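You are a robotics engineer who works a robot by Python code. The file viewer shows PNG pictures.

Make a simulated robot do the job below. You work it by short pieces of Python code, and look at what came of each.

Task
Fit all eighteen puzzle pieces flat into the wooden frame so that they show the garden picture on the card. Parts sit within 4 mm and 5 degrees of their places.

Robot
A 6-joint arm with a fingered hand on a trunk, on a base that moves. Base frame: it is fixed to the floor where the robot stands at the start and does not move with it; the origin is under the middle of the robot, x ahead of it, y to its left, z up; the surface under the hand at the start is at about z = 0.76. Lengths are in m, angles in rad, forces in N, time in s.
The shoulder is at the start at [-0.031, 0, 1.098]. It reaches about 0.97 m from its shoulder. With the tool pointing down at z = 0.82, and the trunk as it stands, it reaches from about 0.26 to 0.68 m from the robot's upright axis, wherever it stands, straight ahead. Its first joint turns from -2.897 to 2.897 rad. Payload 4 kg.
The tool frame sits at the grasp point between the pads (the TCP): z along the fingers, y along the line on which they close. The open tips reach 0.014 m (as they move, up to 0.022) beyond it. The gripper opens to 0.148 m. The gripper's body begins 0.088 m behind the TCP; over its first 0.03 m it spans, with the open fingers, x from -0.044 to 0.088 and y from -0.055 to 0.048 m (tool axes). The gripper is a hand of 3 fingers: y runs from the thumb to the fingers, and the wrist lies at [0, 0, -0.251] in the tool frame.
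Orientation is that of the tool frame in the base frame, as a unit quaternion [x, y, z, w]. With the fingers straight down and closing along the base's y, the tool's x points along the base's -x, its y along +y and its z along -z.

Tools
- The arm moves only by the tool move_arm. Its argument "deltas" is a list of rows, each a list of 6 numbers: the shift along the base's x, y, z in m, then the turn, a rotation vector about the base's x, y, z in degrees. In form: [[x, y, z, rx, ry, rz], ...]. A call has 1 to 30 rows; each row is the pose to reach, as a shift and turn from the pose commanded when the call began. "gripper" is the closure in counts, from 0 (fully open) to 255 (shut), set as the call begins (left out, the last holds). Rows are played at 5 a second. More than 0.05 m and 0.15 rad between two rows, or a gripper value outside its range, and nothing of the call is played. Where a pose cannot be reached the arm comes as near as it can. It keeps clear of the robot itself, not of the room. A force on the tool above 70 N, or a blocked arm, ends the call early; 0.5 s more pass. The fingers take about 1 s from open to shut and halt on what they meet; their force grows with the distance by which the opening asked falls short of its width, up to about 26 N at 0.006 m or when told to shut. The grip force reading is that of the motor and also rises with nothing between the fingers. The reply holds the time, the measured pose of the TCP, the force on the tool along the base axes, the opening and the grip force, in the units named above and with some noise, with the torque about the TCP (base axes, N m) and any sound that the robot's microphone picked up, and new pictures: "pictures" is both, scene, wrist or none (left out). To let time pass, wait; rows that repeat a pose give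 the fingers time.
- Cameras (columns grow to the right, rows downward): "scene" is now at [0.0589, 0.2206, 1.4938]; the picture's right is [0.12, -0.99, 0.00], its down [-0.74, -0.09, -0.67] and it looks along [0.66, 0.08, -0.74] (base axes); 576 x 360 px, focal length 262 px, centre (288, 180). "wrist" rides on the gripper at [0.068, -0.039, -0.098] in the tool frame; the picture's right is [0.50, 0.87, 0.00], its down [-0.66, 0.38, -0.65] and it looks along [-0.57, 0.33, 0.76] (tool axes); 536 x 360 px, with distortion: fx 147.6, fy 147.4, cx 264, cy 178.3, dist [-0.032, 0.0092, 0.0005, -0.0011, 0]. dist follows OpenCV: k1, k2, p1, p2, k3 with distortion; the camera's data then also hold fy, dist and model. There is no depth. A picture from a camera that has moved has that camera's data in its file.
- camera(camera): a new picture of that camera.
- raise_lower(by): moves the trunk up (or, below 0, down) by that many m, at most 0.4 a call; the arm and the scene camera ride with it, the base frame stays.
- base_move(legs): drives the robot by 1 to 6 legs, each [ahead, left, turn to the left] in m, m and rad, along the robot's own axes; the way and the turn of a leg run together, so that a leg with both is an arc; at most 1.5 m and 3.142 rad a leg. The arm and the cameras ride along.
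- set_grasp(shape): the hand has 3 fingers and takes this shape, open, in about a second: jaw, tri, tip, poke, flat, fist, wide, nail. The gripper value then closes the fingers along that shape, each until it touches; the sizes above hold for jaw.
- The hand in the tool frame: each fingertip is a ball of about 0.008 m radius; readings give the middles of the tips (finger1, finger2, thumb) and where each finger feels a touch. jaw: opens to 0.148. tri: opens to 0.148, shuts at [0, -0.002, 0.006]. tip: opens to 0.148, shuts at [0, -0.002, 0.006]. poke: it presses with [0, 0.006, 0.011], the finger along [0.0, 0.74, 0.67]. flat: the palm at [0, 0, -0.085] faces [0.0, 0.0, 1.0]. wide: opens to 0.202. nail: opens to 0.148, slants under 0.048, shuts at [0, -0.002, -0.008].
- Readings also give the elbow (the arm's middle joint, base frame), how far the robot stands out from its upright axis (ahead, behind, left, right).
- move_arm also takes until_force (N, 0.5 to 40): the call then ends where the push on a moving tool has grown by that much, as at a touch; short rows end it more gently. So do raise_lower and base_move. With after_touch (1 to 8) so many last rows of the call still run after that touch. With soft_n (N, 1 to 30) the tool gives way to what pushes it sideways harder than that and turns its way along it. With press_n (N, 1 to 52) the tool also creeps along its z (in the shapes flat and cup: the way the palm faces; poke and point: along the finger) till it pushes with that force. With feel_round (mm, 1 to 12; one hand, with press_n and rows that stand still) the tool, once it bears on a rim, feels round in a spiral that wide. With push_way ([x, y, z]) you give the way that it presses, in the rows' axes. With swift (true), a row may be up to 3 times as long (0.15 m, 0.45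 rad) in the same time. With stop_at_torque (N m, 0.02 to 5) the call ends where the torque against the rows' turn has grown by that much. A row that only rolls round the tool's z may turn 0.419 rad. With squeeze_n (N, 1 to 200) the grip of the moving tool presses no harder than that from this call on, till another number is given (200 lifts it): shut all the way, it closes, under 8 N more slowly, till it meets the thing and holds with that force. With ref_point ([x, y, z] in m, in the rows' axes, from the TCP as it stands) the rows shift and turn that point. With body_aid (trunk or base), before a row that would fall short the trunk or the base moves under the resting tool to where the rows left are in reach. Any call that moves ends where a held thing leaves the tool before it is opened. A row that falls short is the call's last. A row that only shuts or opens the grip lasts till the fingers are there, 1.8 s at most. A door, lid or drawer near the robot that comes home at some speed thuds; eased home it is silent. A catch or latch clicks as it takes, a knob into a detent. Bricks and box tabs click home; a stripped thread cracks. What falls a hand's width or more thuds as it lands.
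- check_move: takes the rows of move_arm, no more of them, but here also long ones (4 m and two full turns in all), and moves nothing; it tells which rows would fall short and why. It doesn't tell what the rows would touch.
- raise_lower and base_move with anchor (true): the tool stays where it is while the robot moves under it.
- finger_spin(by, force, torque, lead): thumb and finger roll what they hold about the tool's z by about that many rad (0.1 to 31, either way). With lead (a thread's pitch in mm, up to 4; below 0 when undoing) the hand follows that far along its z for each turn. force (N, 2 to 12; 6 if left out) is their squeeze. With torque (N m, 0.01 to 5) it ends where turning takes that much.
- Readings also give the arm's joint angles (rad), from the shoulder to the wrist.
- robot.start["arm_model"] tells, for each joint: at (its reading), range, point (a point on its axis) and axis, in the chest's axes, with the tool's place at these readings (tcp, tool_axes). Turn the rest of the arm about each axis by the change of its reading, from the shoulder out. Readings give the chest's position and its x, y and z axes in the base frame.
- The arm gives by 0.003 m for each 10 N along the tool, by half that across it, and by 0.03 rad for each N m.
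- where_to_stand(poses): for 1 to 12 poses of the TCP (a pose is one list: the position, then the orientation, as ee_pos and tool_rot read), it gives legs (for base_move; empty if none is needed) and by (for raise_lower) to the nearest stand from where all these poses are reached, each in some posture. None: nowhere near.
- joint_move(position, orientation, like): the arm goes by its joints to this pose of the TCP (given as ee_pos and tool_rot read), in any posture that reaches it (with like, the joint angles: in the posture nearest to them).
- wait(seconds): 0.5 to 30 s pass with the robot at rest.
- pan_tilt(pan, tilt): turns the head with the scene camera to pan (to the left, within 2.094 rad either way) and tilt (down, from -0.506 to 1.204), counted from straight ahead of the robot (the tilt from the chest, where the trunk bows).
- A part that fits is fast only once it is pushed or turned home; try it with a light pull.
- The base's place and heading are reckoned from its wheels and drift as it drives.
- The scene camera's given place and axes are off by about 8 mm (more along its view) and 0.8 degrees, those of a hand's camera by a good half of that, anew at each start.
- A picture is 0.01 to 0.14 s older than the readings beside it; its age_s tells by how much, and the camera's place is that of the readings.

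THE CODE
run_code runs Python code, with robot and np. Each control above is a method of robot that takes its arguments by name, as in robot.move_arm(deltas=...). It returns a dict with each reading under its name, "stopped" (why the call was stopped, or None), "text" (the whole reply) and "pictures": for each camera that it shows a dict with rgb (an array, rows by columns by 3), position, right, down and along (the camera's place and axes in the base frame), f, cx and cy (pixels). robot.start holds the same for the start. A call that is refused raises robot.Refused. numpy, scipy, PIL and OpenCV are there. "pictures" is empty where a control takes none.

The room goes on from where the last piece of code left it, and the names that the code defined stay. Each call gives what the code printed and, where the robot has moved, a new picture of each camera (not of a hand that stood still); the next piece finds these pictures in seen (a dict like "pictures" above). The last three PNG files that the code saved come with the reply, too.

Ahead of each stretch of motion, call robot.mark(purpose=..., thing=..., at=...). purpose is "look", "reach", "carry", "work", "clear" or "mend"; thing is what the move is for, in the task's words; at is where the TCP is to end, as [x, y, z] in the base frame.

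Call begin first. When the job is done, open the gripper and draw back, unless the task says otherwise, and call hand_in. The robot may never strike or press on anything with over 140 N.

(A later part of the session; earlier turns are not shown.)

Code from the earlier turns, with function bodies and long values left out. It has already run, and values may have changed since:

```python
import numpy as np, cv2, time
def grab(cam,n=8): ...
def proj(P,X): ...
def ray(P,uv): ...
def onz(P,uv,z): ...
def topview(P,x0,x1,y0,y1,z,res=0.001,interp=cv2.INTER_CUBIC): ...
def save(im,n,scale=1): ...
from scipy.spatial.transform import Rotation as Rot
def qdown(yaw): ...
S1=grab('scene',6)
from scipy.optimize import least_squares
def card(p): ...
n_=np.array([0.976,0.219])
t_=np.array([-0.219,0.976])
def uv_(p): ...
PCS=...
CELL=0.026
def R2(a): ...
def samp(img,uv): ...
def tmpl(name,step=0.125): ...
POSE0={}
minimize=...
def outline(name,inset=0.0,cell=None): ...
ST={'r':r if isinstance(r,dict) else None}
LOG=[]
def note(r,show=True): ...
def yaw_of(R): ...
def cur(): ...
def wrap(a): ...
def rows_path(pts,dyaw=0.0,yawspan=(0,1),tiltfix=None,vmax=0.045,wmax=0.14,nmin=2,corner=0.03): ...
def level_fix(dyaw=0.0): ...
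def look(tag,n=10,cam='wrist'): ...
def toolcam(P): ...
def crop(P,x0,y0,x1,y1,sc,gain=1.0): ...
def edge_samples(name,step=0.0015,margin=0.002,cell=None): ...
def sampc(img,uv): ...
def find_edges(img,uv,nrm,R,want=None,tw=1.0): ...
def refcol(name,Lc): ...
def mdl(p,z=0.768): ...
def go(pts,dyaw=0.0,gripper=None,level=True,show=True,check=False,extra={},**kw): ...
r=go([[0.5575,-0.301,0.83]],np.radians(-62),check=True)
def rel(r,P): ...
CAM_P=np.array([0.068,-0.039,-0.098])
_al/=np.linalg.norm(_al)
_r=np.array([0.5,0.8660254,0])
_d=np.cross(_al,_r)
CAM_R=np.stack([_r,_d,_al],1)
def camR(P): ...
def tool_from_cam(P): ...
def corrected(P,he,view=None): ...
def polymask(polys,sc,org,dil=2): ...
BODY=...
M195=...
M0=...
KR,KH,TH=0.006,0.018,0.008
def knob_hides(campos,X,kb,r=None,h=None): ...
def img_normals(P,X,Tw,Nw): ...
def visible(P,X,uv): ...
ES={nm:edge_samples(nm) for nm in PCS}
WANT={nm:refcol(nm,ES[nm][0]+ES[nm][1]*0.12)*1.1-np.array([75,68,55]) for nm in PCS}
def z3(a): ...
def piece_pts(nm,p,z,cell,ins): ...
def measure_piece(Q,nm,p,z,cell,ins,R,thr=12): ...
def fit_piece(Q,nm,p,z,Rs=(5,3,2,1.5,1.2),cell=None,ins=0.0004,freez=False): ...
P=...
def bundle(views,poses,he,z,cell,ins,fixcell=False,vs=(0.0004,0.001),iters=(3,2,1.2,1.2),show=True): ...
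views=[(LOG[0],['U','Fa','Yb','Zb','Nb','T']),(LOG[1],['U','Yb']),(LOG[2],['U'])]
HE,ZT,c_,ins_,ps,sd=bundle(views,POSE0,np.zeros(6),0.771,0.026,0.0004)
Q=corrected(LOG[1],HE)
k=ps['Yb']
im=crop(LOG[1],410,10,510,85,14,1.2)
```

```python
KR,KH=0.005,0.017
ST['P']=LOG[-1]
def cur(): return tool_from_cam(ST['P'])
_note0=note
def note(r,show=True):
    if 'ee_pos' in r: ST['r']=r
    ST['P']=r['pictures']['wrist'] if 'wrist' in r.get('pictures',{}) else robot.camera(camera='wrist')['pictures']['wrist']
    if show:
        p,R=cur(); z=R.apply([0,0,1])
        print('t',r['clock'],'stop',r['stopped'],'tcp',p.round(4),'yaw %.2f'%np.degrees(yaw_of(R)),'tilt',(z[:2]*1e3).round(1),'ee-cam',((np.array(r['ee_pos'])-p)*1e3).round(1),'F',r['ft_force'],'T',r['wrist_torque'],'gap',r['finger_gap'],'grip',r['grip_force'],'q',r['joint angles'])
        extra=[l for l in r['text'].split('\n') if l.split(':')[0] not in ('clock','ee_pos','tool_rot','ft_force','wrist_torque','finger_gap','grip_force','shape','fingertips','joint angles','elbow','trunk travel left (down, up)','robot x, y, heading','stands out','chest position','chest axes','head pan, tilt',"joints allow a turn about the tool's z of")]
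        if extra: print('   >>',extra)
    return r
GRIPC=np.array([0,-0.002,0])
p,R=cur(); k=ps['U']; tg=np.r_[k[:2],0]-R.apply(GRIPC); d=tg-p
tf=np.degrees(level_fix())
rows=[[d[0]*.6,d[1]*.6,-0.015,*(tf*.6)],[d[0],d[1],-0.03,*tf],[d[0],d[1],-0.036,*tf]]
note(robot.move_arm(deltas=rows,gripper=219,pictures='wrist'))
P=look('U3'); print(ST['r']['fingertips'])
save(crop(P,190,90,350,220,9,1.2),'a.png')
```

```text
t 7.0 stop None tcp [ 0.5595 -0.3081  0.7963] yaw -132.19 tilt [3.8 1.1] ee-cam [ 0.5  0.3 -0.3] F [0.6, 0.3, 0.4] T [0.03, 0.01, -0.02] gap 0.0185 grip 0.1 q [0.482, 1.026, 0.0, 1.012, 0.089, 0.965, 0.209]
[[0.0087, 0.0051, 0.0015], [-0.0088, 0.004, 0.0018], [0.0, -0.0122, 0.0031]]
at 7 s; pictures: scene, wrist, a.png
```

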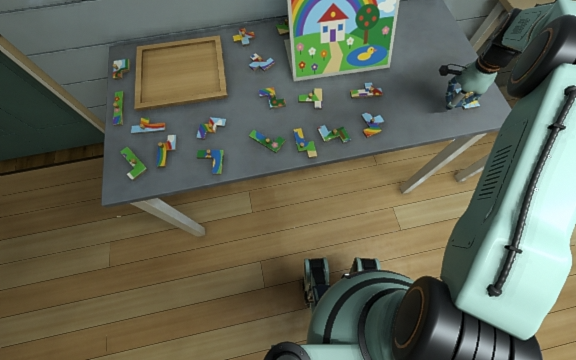

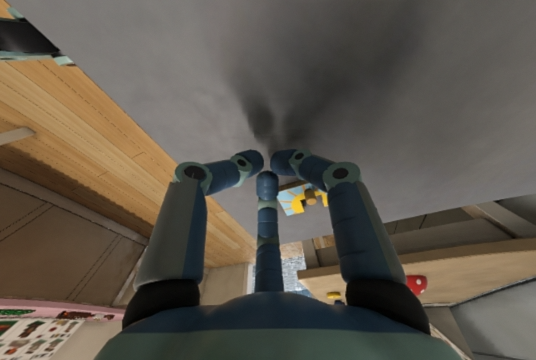

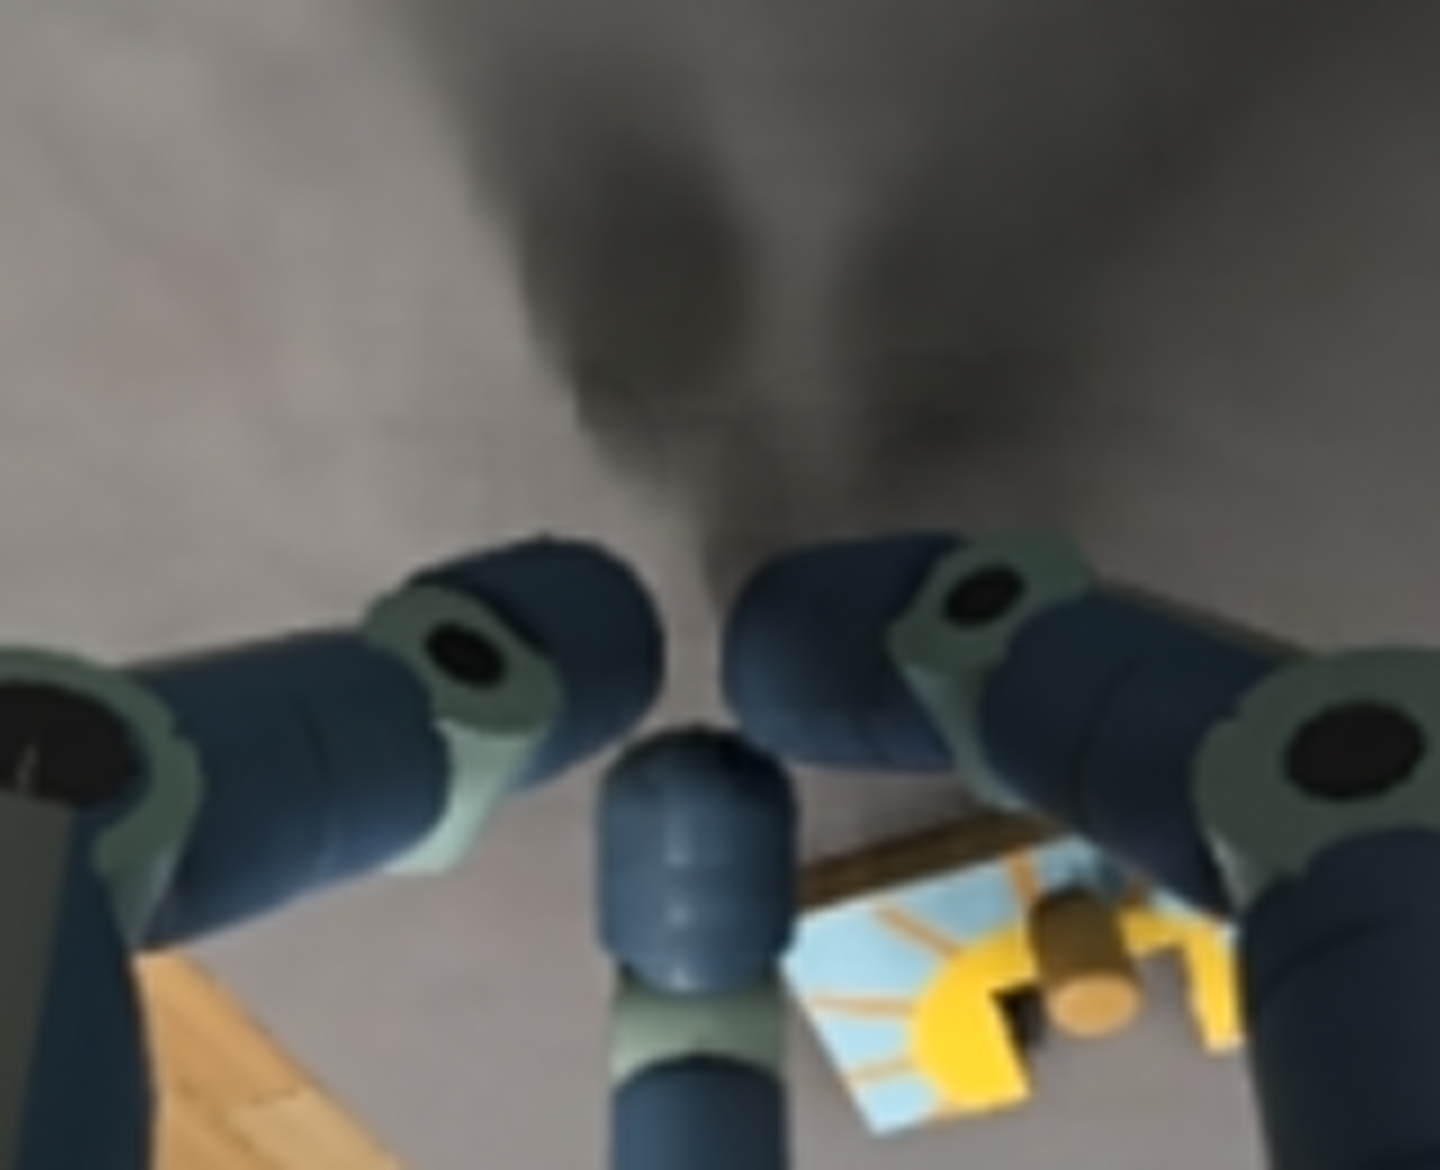

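```python
print(ST['r']['text'])
r=note(robot.wait(seconds=0.5)); print(r['text'])
P=look('U3b'); S2=grab('scene',6)
save(crop(P,150,90,390,250,6,1.2),'a.png')
save(np.concatenate([crop(S1,410,50,530,140,7,1.3),crop(S2,410,50,530,140,7,1.3)],1),'b.png')
Q=corrected(P,HE)
print(onz(Q,np.array([1090,1003])/9-0.44+[190,90],ZT+0.017),onz(Q,np.array([[780,955],[878,1135],[1030,1098],[992,990]])/9-0.44+[190,90],ZT))
```

```text
clock: 7.0
ee_pos: [0.56, -0.3078, 0.796]
tool_rot: [0.914, 0.406, 0.001, 0.001]
ft_force: [0.6, 0.3, 0.4]
wrist_torque: [0.03, 0.01, -0.02]
finger_gap: 0.0185
grip_force: 0.1
shape: jaw
fingertips: [[0.0087, 0.0051, 0.0015], [-0.0088, 0.004, 0.0018], [0.0, -0.0122, 0.0031]]
joint angles: [0.482, 1.026, 0.0, 1.012, 0.089, 0.965, 0.209]
elbow: [0.2886, -0.1562, 1.2099]
joints allow a turn about the tool's z of: [2.793, -3.142]
trunk travel left (down, up): [-0.25, 0.067]
robot x, y, heading: [0.0029, -0.0007, 0.001]
stands out: [0.617, 0.293, 0.334, 0.365]
chest position: [-0.0611, 0.0002, 1.1025]
chest axes: [[0.9881, 0.0, -0.1541], [0.0, 1.0, 0.0], [0.1541, 0.0, 0.9881]]
head pan, tilt: [0.002, 1.199]
t 7.6 stop None tcp [ 0.5595 -0.308   0.7964] yaw -132.19 tilt [3.9 1. ] ee-cam [ 0.4  0.2 -0.2] F [0.0, -0.9, -0.3] T [0.0, 0.01, 0.04] gap 0.0209 grip 0.0 q [0.482, 1.025, 0.0, 1.012, 0.089, 0.965, 0.209]
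   >> ['mean force: [0.32, 0.15, -0.12]']
clock: 7.6
ee_pos: [0.5599, -0.3078, 0.7962]
tool_rot: [0.914, 0.406, 0.001, 0.001]
ft_force: [0.0, -0.9, -0.3]
mean force: [0.32, 0.15, -0.12]
wrist_torque: [0.0, 0.01, 0.04]
finger_gap: 0.0209
grip_force: 0.0
shape: jaw
fingertips: [[0.016, 0.0095, 0.0054], [-0.0158, 0.0092, 0.0054], [-0.0007, -0.018, 0.0064]]
joint angles: [0.482, 1.025, 0.0, 1.012, 0.089, 0.965, 0.209]
elbow: [0.2889, -0.1565, 1.2113]
trunk travel left (down, up): [-0.25, 0.067]
robot x, y, heading: [0.0029, -0.0007, 0.001]
stands out: [0.619, 0.293, 0.334, 0.368]
chest position: [-0.061, 0.0002, 1.1025]
chest axes: [[0.988, 0.0, -0.1542], [0.0, 1.0, 0.0], [0.1542, 0.0, 0.988]]
head pan, tilt: [0.002, 1.199]
[ 0.59749953 -0.36838316  0.78789754] [[ 0.55940748 -0.36987331  0.77089754]
 [ 0.56755578 -0.41542871  0.77089754]
 [ 0.59170943 -0.41100856  0.77089754]
 [ 0.58753947 -0.38389546  0.77089754]]
at 8 s; pictures: scene, wrist, a.png, b.png
```

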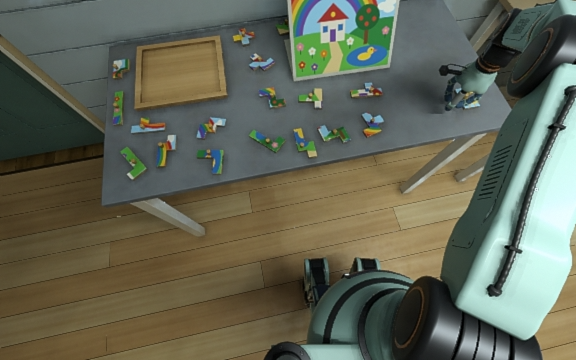

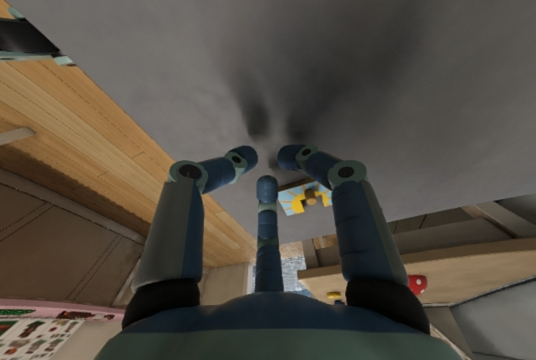

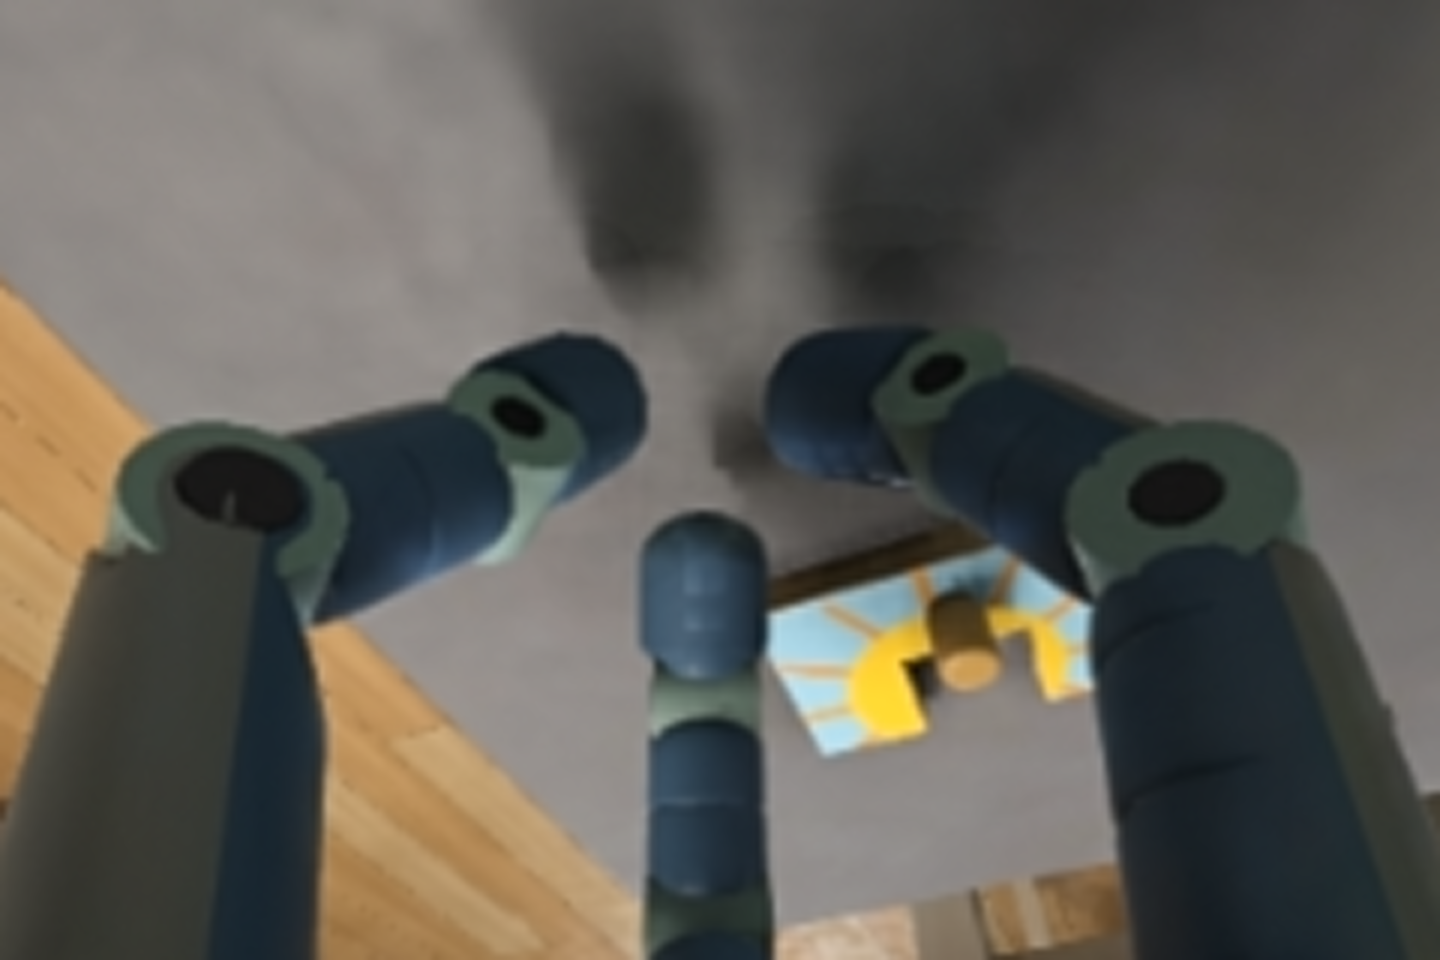

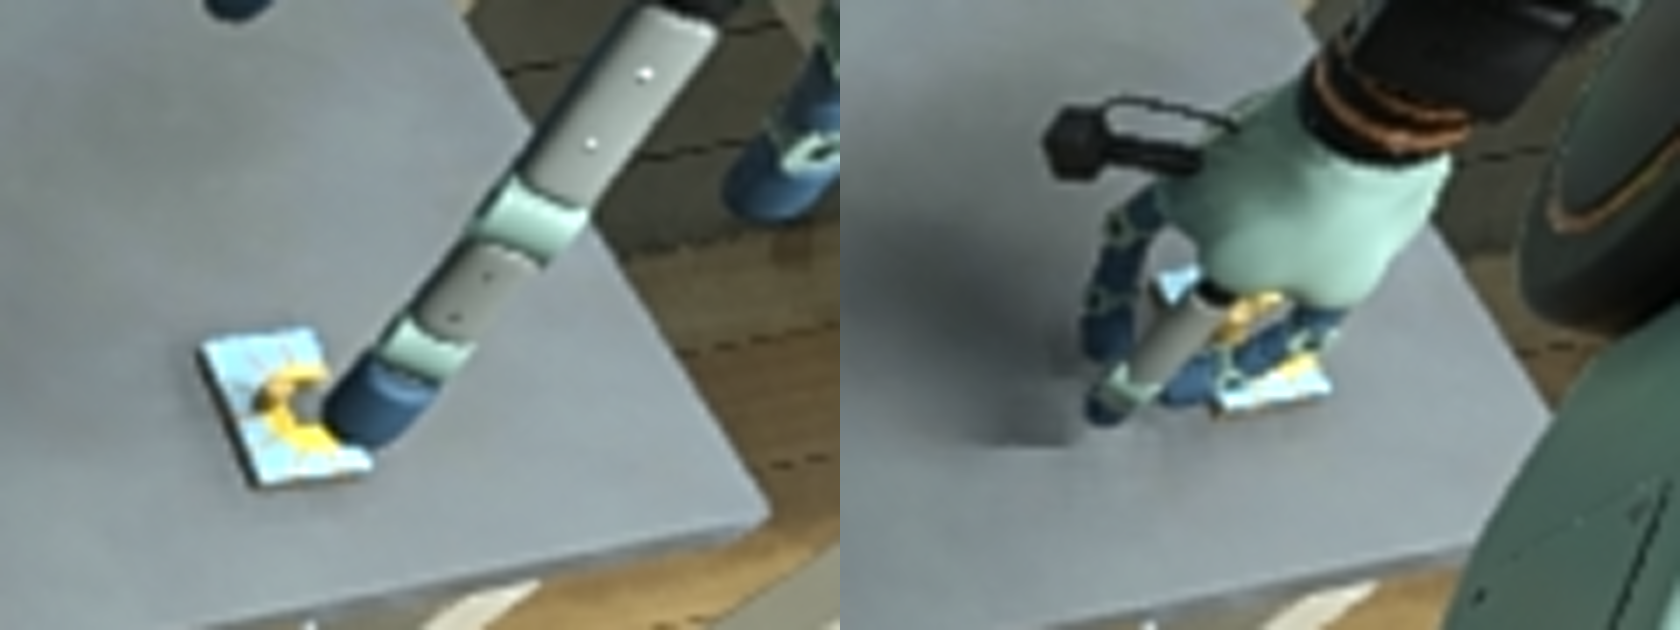

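```python
for i in range(2):
    r=note(robot.wait(seconds=0.5),False); print(r['clock'],r['finger_gap'],r['grip_force'],r['fingertips'])
P=look('U3c')
M219=polymask([[(0,800),(85,555),(118,500),(125,455),(190,422),(290,435),(445,400),(465,372),(560,332),(625,345),(648,400),(635,450),(560,505),(505,562),(320,625),(328,760),(320,960),(0,960)],
 [(765,400),(790,345),(860,326),(980,326),(1010,365),(1160,420),(1260,430),(1300,480),(1312,550),(1395,720),(1440,830),(1440,960),(1125,960),(1090,640),(1075,595),(915,490),(800,470)],
 [(640,560),(660,520),(705,510),(750,520),(768,560),(775,960),(645,960)]],6,(150,90),1)|polymask([[(280,1080),(365,990),(400,880),(440,620),(600,620),(600,915),(690,890),(765,875),(775,740),(840,740),(850,875),(920,890),(1030,915),(1000,640),(1160,640),(1238,860),(1290,990),(1400,1080)]],3,(0,0))
P['mask']=M219
Q=corrected(P,HE); pU,e,n=fit_piece(Q,'U',[0.5975,-0.3684,np.radians(100)],ZT,Rs=(4,3,2,1.5,1.2)); print(pU,np.degrees(pU[2]),e,n)
def draw_piece(im,Q,nm,p,z,org,sc,col=(255,0,255),ins=0.0004):
    w=outline(nm,ins)@R2(p[2]).T+p[:2]; w=np.concatenate([np.linspace(w[i],w[(i+1)%len(w)],8) for i in range(len(w))])
    cv2.polylines(im,[np.int32((proj(Q,np.c_[w,np.full(len(w),z)])+.5-org)*sc)],True,col,1)
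im=crop(P,150,90,390,250,6,1.2); draw_piece(im,Q,'U',pU,ZT,[150,90],6); save(im,'a.png')
```

```text
8.1 0.0212 0.0 [[0.016, 0.0095, 0.0054], [-0.0158, 0.0092, 0.0054], [-0.0007, -0.018, 0.0064]]
8.6 0.0212 0.0 [[0.016, 0.0095, 0.0054], [-0.0158, 0.0092, 0.0054], [-0.0007, -0.018, 0.0064]]
[ 0.59826791 -0.36939771  1.74986205  0.77089758] 100.25971048126922 0.11228328823976634 101
at 9 s; pictures: scene, wrist, a.png
```

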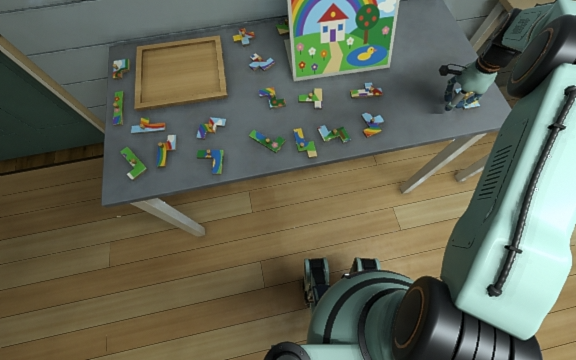

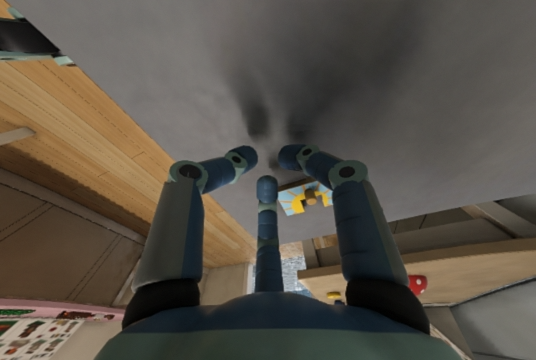

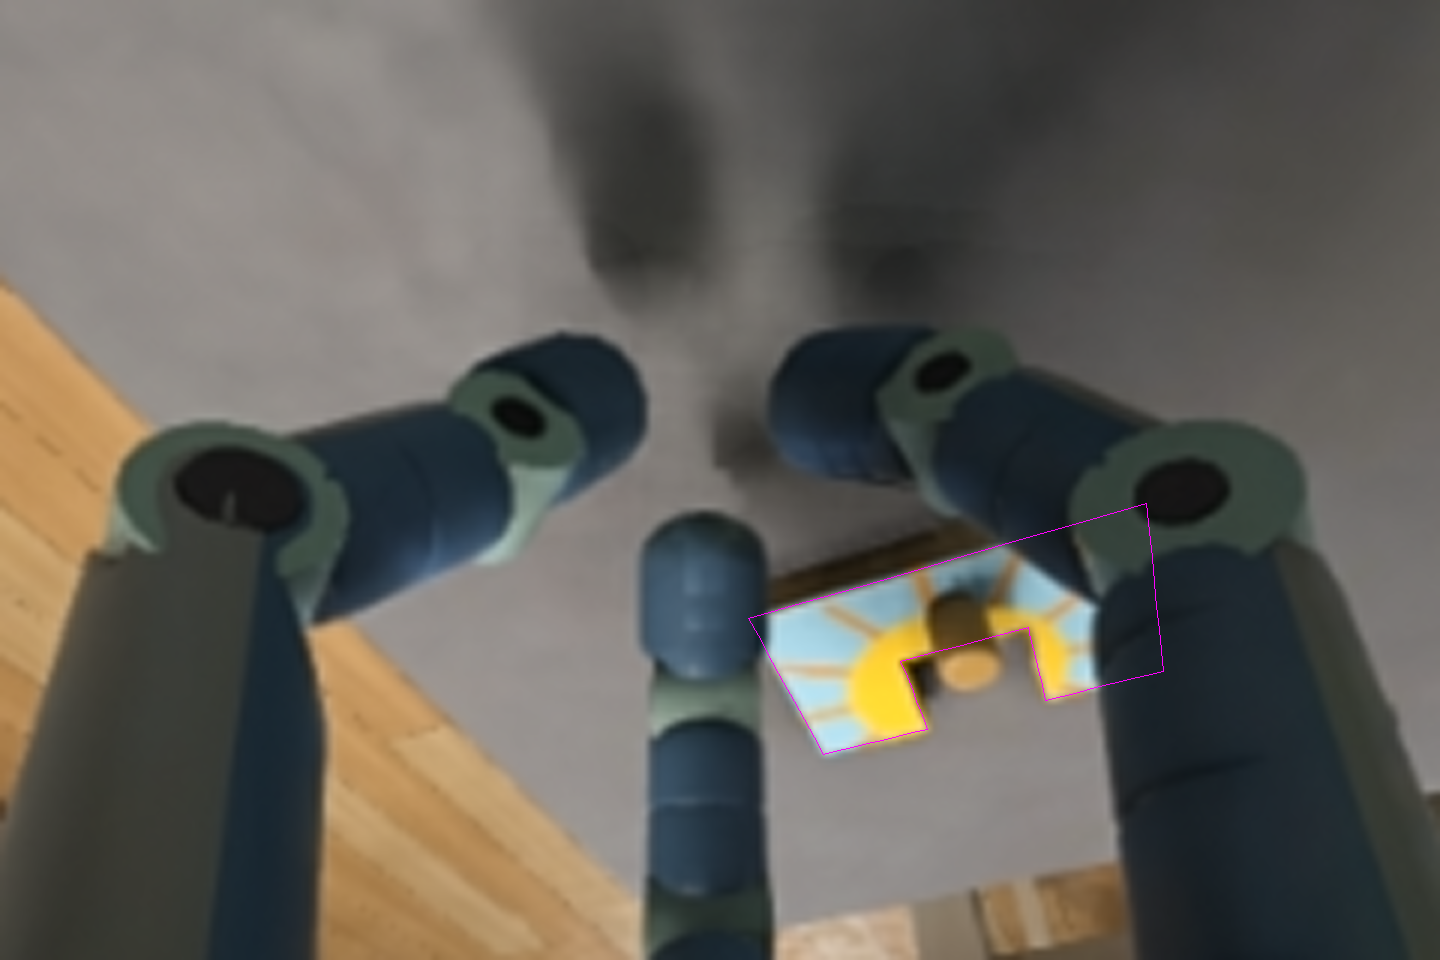

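```python
POSE={k:v.copy() for k,v in POSE0.items()}; POSE.update({k:v for k,v in ps.items()}); POSE['U']=pU[:3].copy()
ZTAB=ZT-0.008
for P,px in [(LOG[1],np.array([[724,2],[600,305],[527,465]])/3-.33),(LOG[0],np.array([[253,128],[1432,538],[700,275],[1000,385]])/3-.33)]:
    X=onz(corrected(P,HE),px,ZTAB); print(X[:,:2].round(4).tolist(),uv_(X).round(4).tolist())
save(crop(LOG[2],0,0,200,130,7,1.5),'a.png')
print({k:(uv_(v[:2]).round(3).tolist(),(v[:2]-POSE0[k][:2]).round(4).tolist()) for k,v in ps.items()})
def base_uv(u,v): return (0.370+u)*n_+v*t_
print(base_uv(-0.085,0.14))
```

```text
[[0.444, -0.2337], [0.471, -0.3455], [0.493, -0.4548]] [[0.0121, -0.3254], [0.0141, -0.4404], [0.0116, -0.5518]]
[[0.5065, -0.5289], [0.244, 0.7257], [0.4375, -0.2162], [0.381, 0.0769]] [[0.0085, -0.6271], [0.0271, 0.6548], [0.0096, -0.3068], [0.0187, -0.0084]]
{'Fa': ([0.111, -0.165], [0.0017, -0.0043]), 'Nb': ([0.076, 0.07], [0.0028, -0.0041]), 'T': ([0.247, -0.001], [0.002, -0.0029]), 'U': ([0.108, -0.42], [-0.0003, -0.0053]), 'Yb': ([0.224, -0.202], [0.0014, -0.0058]), 'Zb': ([0.099, -0.038], [0.0027, -0.0042])}
[0.2475   0.199055]
at 9 s; pictures: a.png
```

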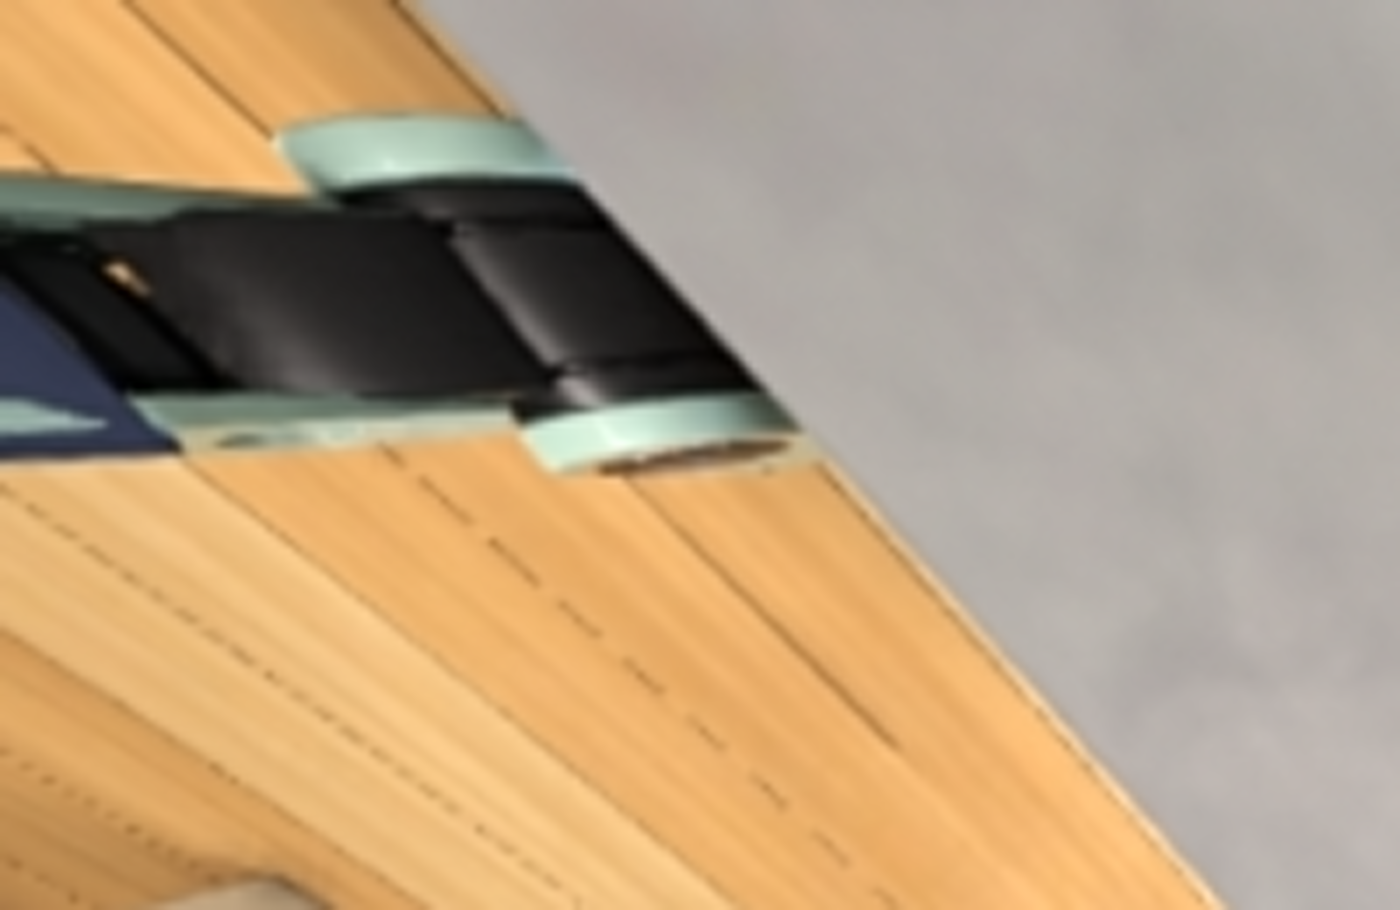

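```python
robot.mark(purpose="mend",thing="puzzle piece with the sun",at=[0.575,-0.335,0.87])
p,R=cur()
go([[p[0],p[1],0.83],[0.572,-0.33,0.87]],0,gripper=205,level=False,check=True,extra=dict(squeeze_n=4))
print(ST['r']['fingertips'])
P=look('U4')
x,y,h=ST['r']['robot x, y, heading']; th=0.206-h
d=R2(-h)@(base_uv(-0.088,0.14)-[x,y]); al=R2(-th/2)@d/np.sinc(th/2/np.pi)
print(al,th)
robot.mark(purpose="reach",thing="puzzle piece with the sun",at=[0.572,-0.33,0.87])
r=note(robot.base_move(legs=[[al[0],al[1],th]],anchor=True)); print(r['text']); print(uv_(np.array(r['robot x, y, heading'][:2])))
```

```text
t 9.6 stop None tcp [ 0.5712 -0.3284  0.8684] yaw -132.14 tilt [2.5 1.1] ee-cam [ 0.2 -2.   0.4] F [-0.4, -0.5, 0.3] T [0.01, 0.01, 0.0] gap 0.029 grip 0.1 q [0.51, 0.99, 0.0, 0.866, 0.084, 1.15, 0.197]
[[0.0192, 0.0106, 0.0059], [-0.0191, 0.0112, 0.0065], [-0.0004, -0.022, 0.0057]]
[0.26140609 0.17336755] 0.205
t 16.4 stop None tcp [ 0.574  -0.3235  0.869 ] yaw -131.55 tilt [ 5.6 -3.9] ee-cam [-2.3 -0.1 -0.2] F [0.2, -0.2, 0.6] T [-0.02, 0.03, -0.01] gap 0.029 grip 0.1 q [1.183, 0.892, 0.0, 1.229, 0.178, 0.963, -0.34]
clock: 16.4
ee_pos: [0.5717, -0.3236, 0.8688]
tool_rot: [0.912, 0.41, 0.002, 0.003]
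ft_force: [0.2, -0.2, 0.6]
wrist_torque: [-0.02, 0.03, -0.01]
finger_gap: 0.029
grip_force: 0.1
shape: jaw
fingertips: [[0.0192, 0.0106, 0.0059], [-0.0191, 0.0112, 0.0065], [-0.0004, -0.022, 0.0057]]
joint angles: [1.183, 0.892, 0.0, 1.229, 0.178, 0.963, -0.34]
elbow: [0.4153, -0.0568, 1.2819]
trunk travel left (down, up): [-0.25, 0.067]
robot x, y, heading: [0.2387, 0.2026, 0.214]
stands out: [0.279, 0.293, 0.335, 0.646]
chest position: [0.179, 0.1894, 1.1024]
chest axes: [[0.9656, 0.2091, -0.1544], [-0.2117, 0.9773, -0.0004], [0.1508, 0.0331, 0.988]]
head pan, tilt: [0.003, 1.199]
[-0.0926594  0.1454623]
at 16 s; pictures: scene, wrist
```

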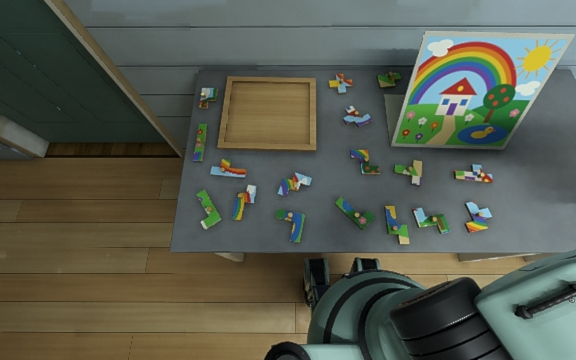

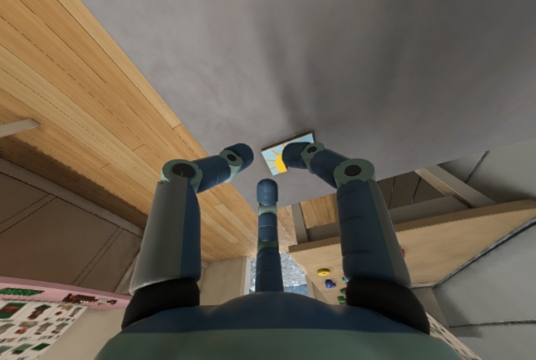

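```python
S3=grab('scene',10); P=look('U5')
M205=polymask(BODY+[[(565,478),(655,452),(665,440),(715,420),(750,428),(762,460),(750,487),(705,515),(692,540),(595,585),(478,545),(478,490),(520,470)],[(842,455),(857,425),(950,420),(980,445),(1060,478),(1020,575),(928,520),(912,505),(852,495)],[(770,555),(785,533),(820,533),(837,555),(852,880),(763,880)],[(480,540),(600,560),(612,700),(600,840),(420,860)],[(1005,570),(1010,490),(1100,480),(1040,850),(1020,800)]],3,(0,0),1)
P['mask']=M205; LOG[-2]['mask']=M205
for PP in (LOG[-2],P):
    q,e,n=fit_piece(corrected(PP,HE),'U',POSE['U'],ZT,Rs=(8,5,3,2,1.5,1.2)); print(q,np.degrees(q[2]),e,n)
POSE['U']=q[:3]
POSE['Pb']=np.array([0.93,0.205,np.radians(-165)])
SC3={}
for nm in PCS:
    if nm=='U': continue
    L,col=tmpl(nm); g=1.5 if nm=='Pb' else 1
    def res(p): 
        w=(L*CELL)@R2(p[2]).T+p[:2]; return (samp(S3['rgb'],proj(S3,np.c_[w,np.full(len(w),ZT)]))*g-col).ravel()
    p0=POSE[nm]
    best=min((np.abs(res(p0+[dx,dy,a])).mean(),dx,dy,a) for a in np.radians([-10,0,10]) for dx in np.arange(-.018,.019,.006) for dy in np.arange(-.018,.019,.006))
    r_=minimize(lambda q:np.sqrt(res(p0+best[1:]+q*[.01,.01,.2])**2+100).mean(),np.zeros(3),method='Nelder-Mead',options=dict(initial_simplex=np.r_[np.zeros((1,3)),np.eye(3)*.3]))
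    SC3[nm]=p0+best[1:]+r_.x*[.01,.01,.2]
    print(nm,SC3[nm][:2].round(4),np.degrees(SC3[nm][2]).round(1),uv_(SC3[nm][:2]).round(3),((SC3[nm]-p0)*[1e3,1e3,57.3]).round(1),round(r_.fun,1))
im=crop(S3,165,25,525,260,5,1.3)
for nm,q in SC3.items(): draw_piece(im,S3,nm,q,ZT,[165,25],5)
save(im,'a.png')
save(crop(S3,315,25,445,135,11,1.7),'b.png')
```

```text
[ 0.597995   -0.36728529  1.75780246  0.77089757] 100.71466239336486 0.04559569482997825 106
[ 0.59931747 -0.36749551  1.76188103  0.77089757] 100.94834684807202 0.050227740979146174 96
I [0.5301 0.734 ] 122.5 [0.308 0.6  ] [-31.7 -25.6  20.5] 30.0
W [0.481  0.4527] 172.6 [0.199 0.336] [-2.9  2.5  0.3] 21.9
Na [0.4146 0.5928] -174.6 [0.164 0.488] [-4.5  3.2  1.4] 23.6
Ya [0.4803 0.6615] 96.6 [0.244 0.54 ] [-2.1  0.7  0.9] 25.6
X [0.8714 0.377 ] 106.3 [0.563 0.177] [-1.8  2.4  0.3] 28.5
Za [0.5987 0.2653] -77.2 [0.272 0.128] [-2.8  0.4  0.1] 25.1
Pa [0.7164 0.8041] 16.8 [0.505 0.628] [-5.9  3.7  4.6] 43.2
Fa [ 0.5032 -0.0495] 25.2 [ 0.11  -0.159] [-2.4  6.4  0.1] 19.4
Fb [0.7544 0.3127] 134.7 [0.435 0.14 ] [-0.8  1.9  2.1] 28.1
Yb [ 0.6206 -0.0589] -174.4 [ 0.223 -0.193] [-3.4  7.7  0.7] 21.4
La [0.3618 0.6616] 136.0 [0.128 0.567] [-0.9  0.4  1.3] 21.1
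Pb [0.9333 0.2319] -158.0 [0.592 0.022] [ 3.3 26.9  7. ] 36.1
T [0.5986 0.14  ] 88.0 [0.245 0.006] [-3.7  6.3 -0.9] 30.7
Zb [0.4623 0.0712] -67.4 [ 0.097 -0.032] [-3.4  5.8  0.9] 20.5
Lb [0.52   0.2517] 18.1 [0.193 0.132] [  89.1  -21.7 -125.6] 22.6
V [0.394  0.4469] 0.9 [0.112 0.35 ] [-1.9  1.7 -0.3] 20.0
Nb [0.416  0.1709] 11.9 [0.073 0.076] [-3.9  5.4  0.6] 21.9
at 16 s; pictures: a.png, b.png
```

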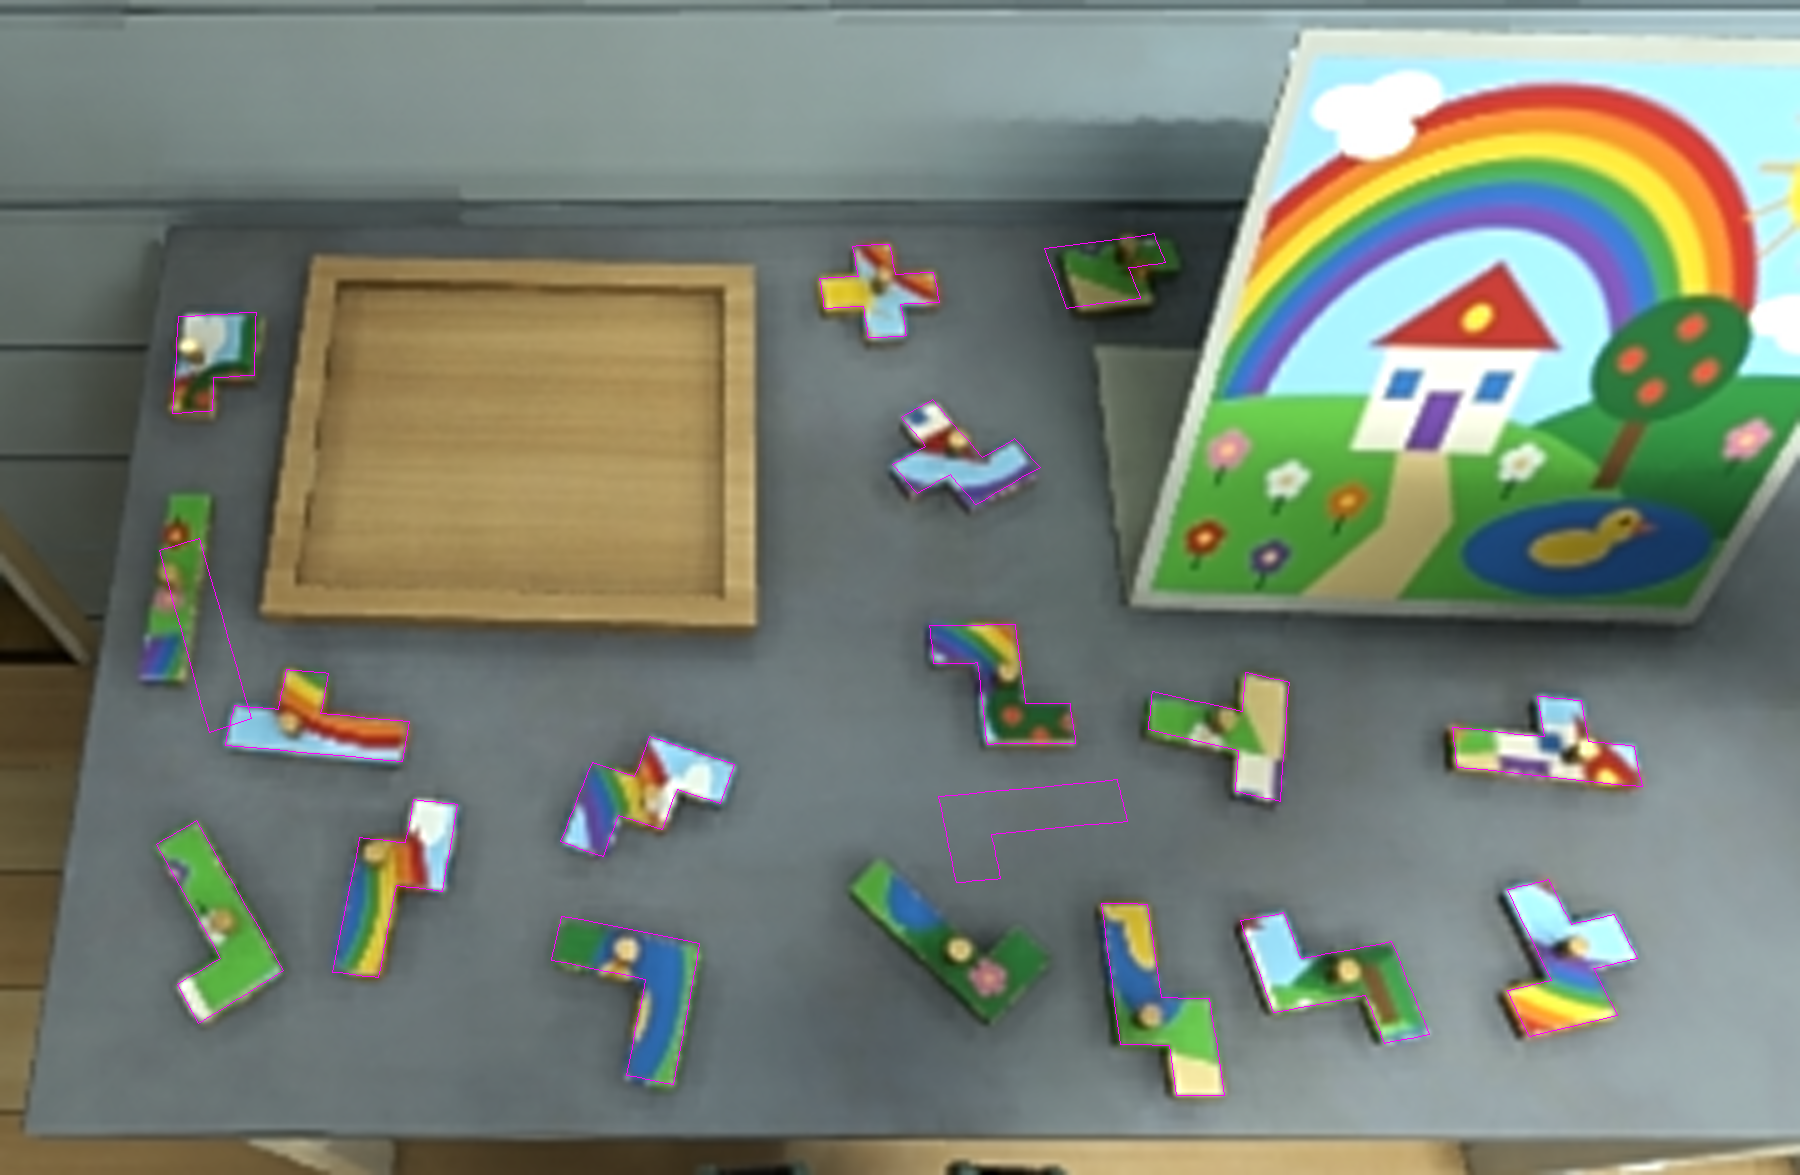

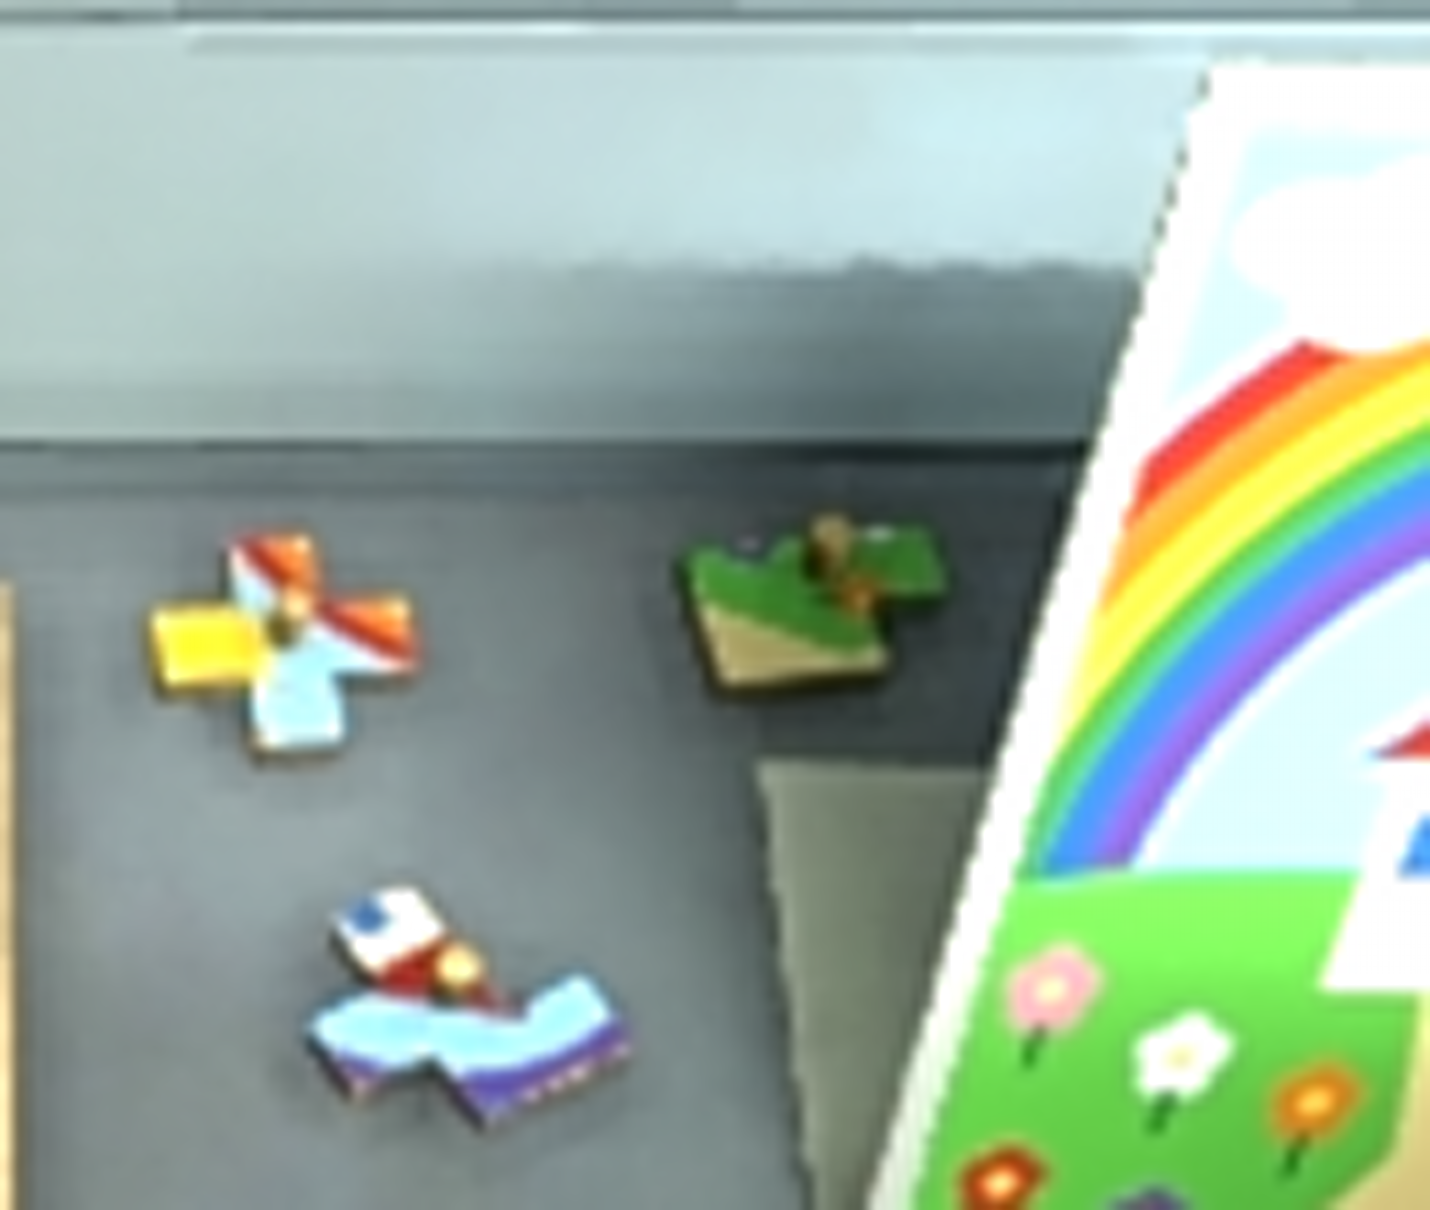

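```python
k=POSE['U']
robot.mark(purpose="reach",thing="puzzle piece with the sun",at=[k[0],k[1],0.788])
go([[k[0],k[1],0.835],[k[0],k[1],0.808]],0,check=True,vmax=0.03)
print(ST['r']['fingertips'])
P=look('U6'); P['mask']=M205; Q=corrected(P,HE)
q,e,n=fit_piece(Q,'U',POSE['U'],ZT,Rs=(5,3,2,1.5,1.2),freez=True); print(q,np.degrees(q[2]),e,n)
im=crop(P,190,100,350,220,9,1.3); draw_piece(im,Q,'U',q,q[3],[190,100],9)
p,R=cur()
for t in ST['r']['fingertips']:
    X=p+R.apply(t); uv=proj(Q,X); d=(X-Q['position'])@Q['along']; c=((uv+0.5-[190,100])*9).astype(int); cv2.circle(im,tuple(c.tolist()),int(0.008/d*147.6*9),(255,255,0),1)
save(im,'a.png'); print('knob in tool',R.inv().apply(np.r_[q[:2],q[3]+0.01]-p))
```

```text
t 17.7 stop None tcp [ 0.5979 -0.3685  0.8075] yaw -131.61 tilt [ 2.5 -0. ] ee-cam [-0.2  0.4  0.8] F [-0.8, 0.4, -0.6] T [-0.02, -0.02, 0.01] gap 0.029 grip 0.1 q [1.175, 1.154, 0.0, 0.867, 0.166, 1.063, -0.312]
[[0.0192, 0.0106, 0.0059], [-0.0191, 0.0112, 0.0065], [-0.0004, -0.022, 0.0057]]
[ 0.59822329 -0.36747338  1.76024884  0.77220642] 100.85482917764469 0.04397166491002124 89
knob in tool [ 0.00094082 -0.0005516   0.02525616]
at 18 s; pictures: scene, wrist, a.png
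```

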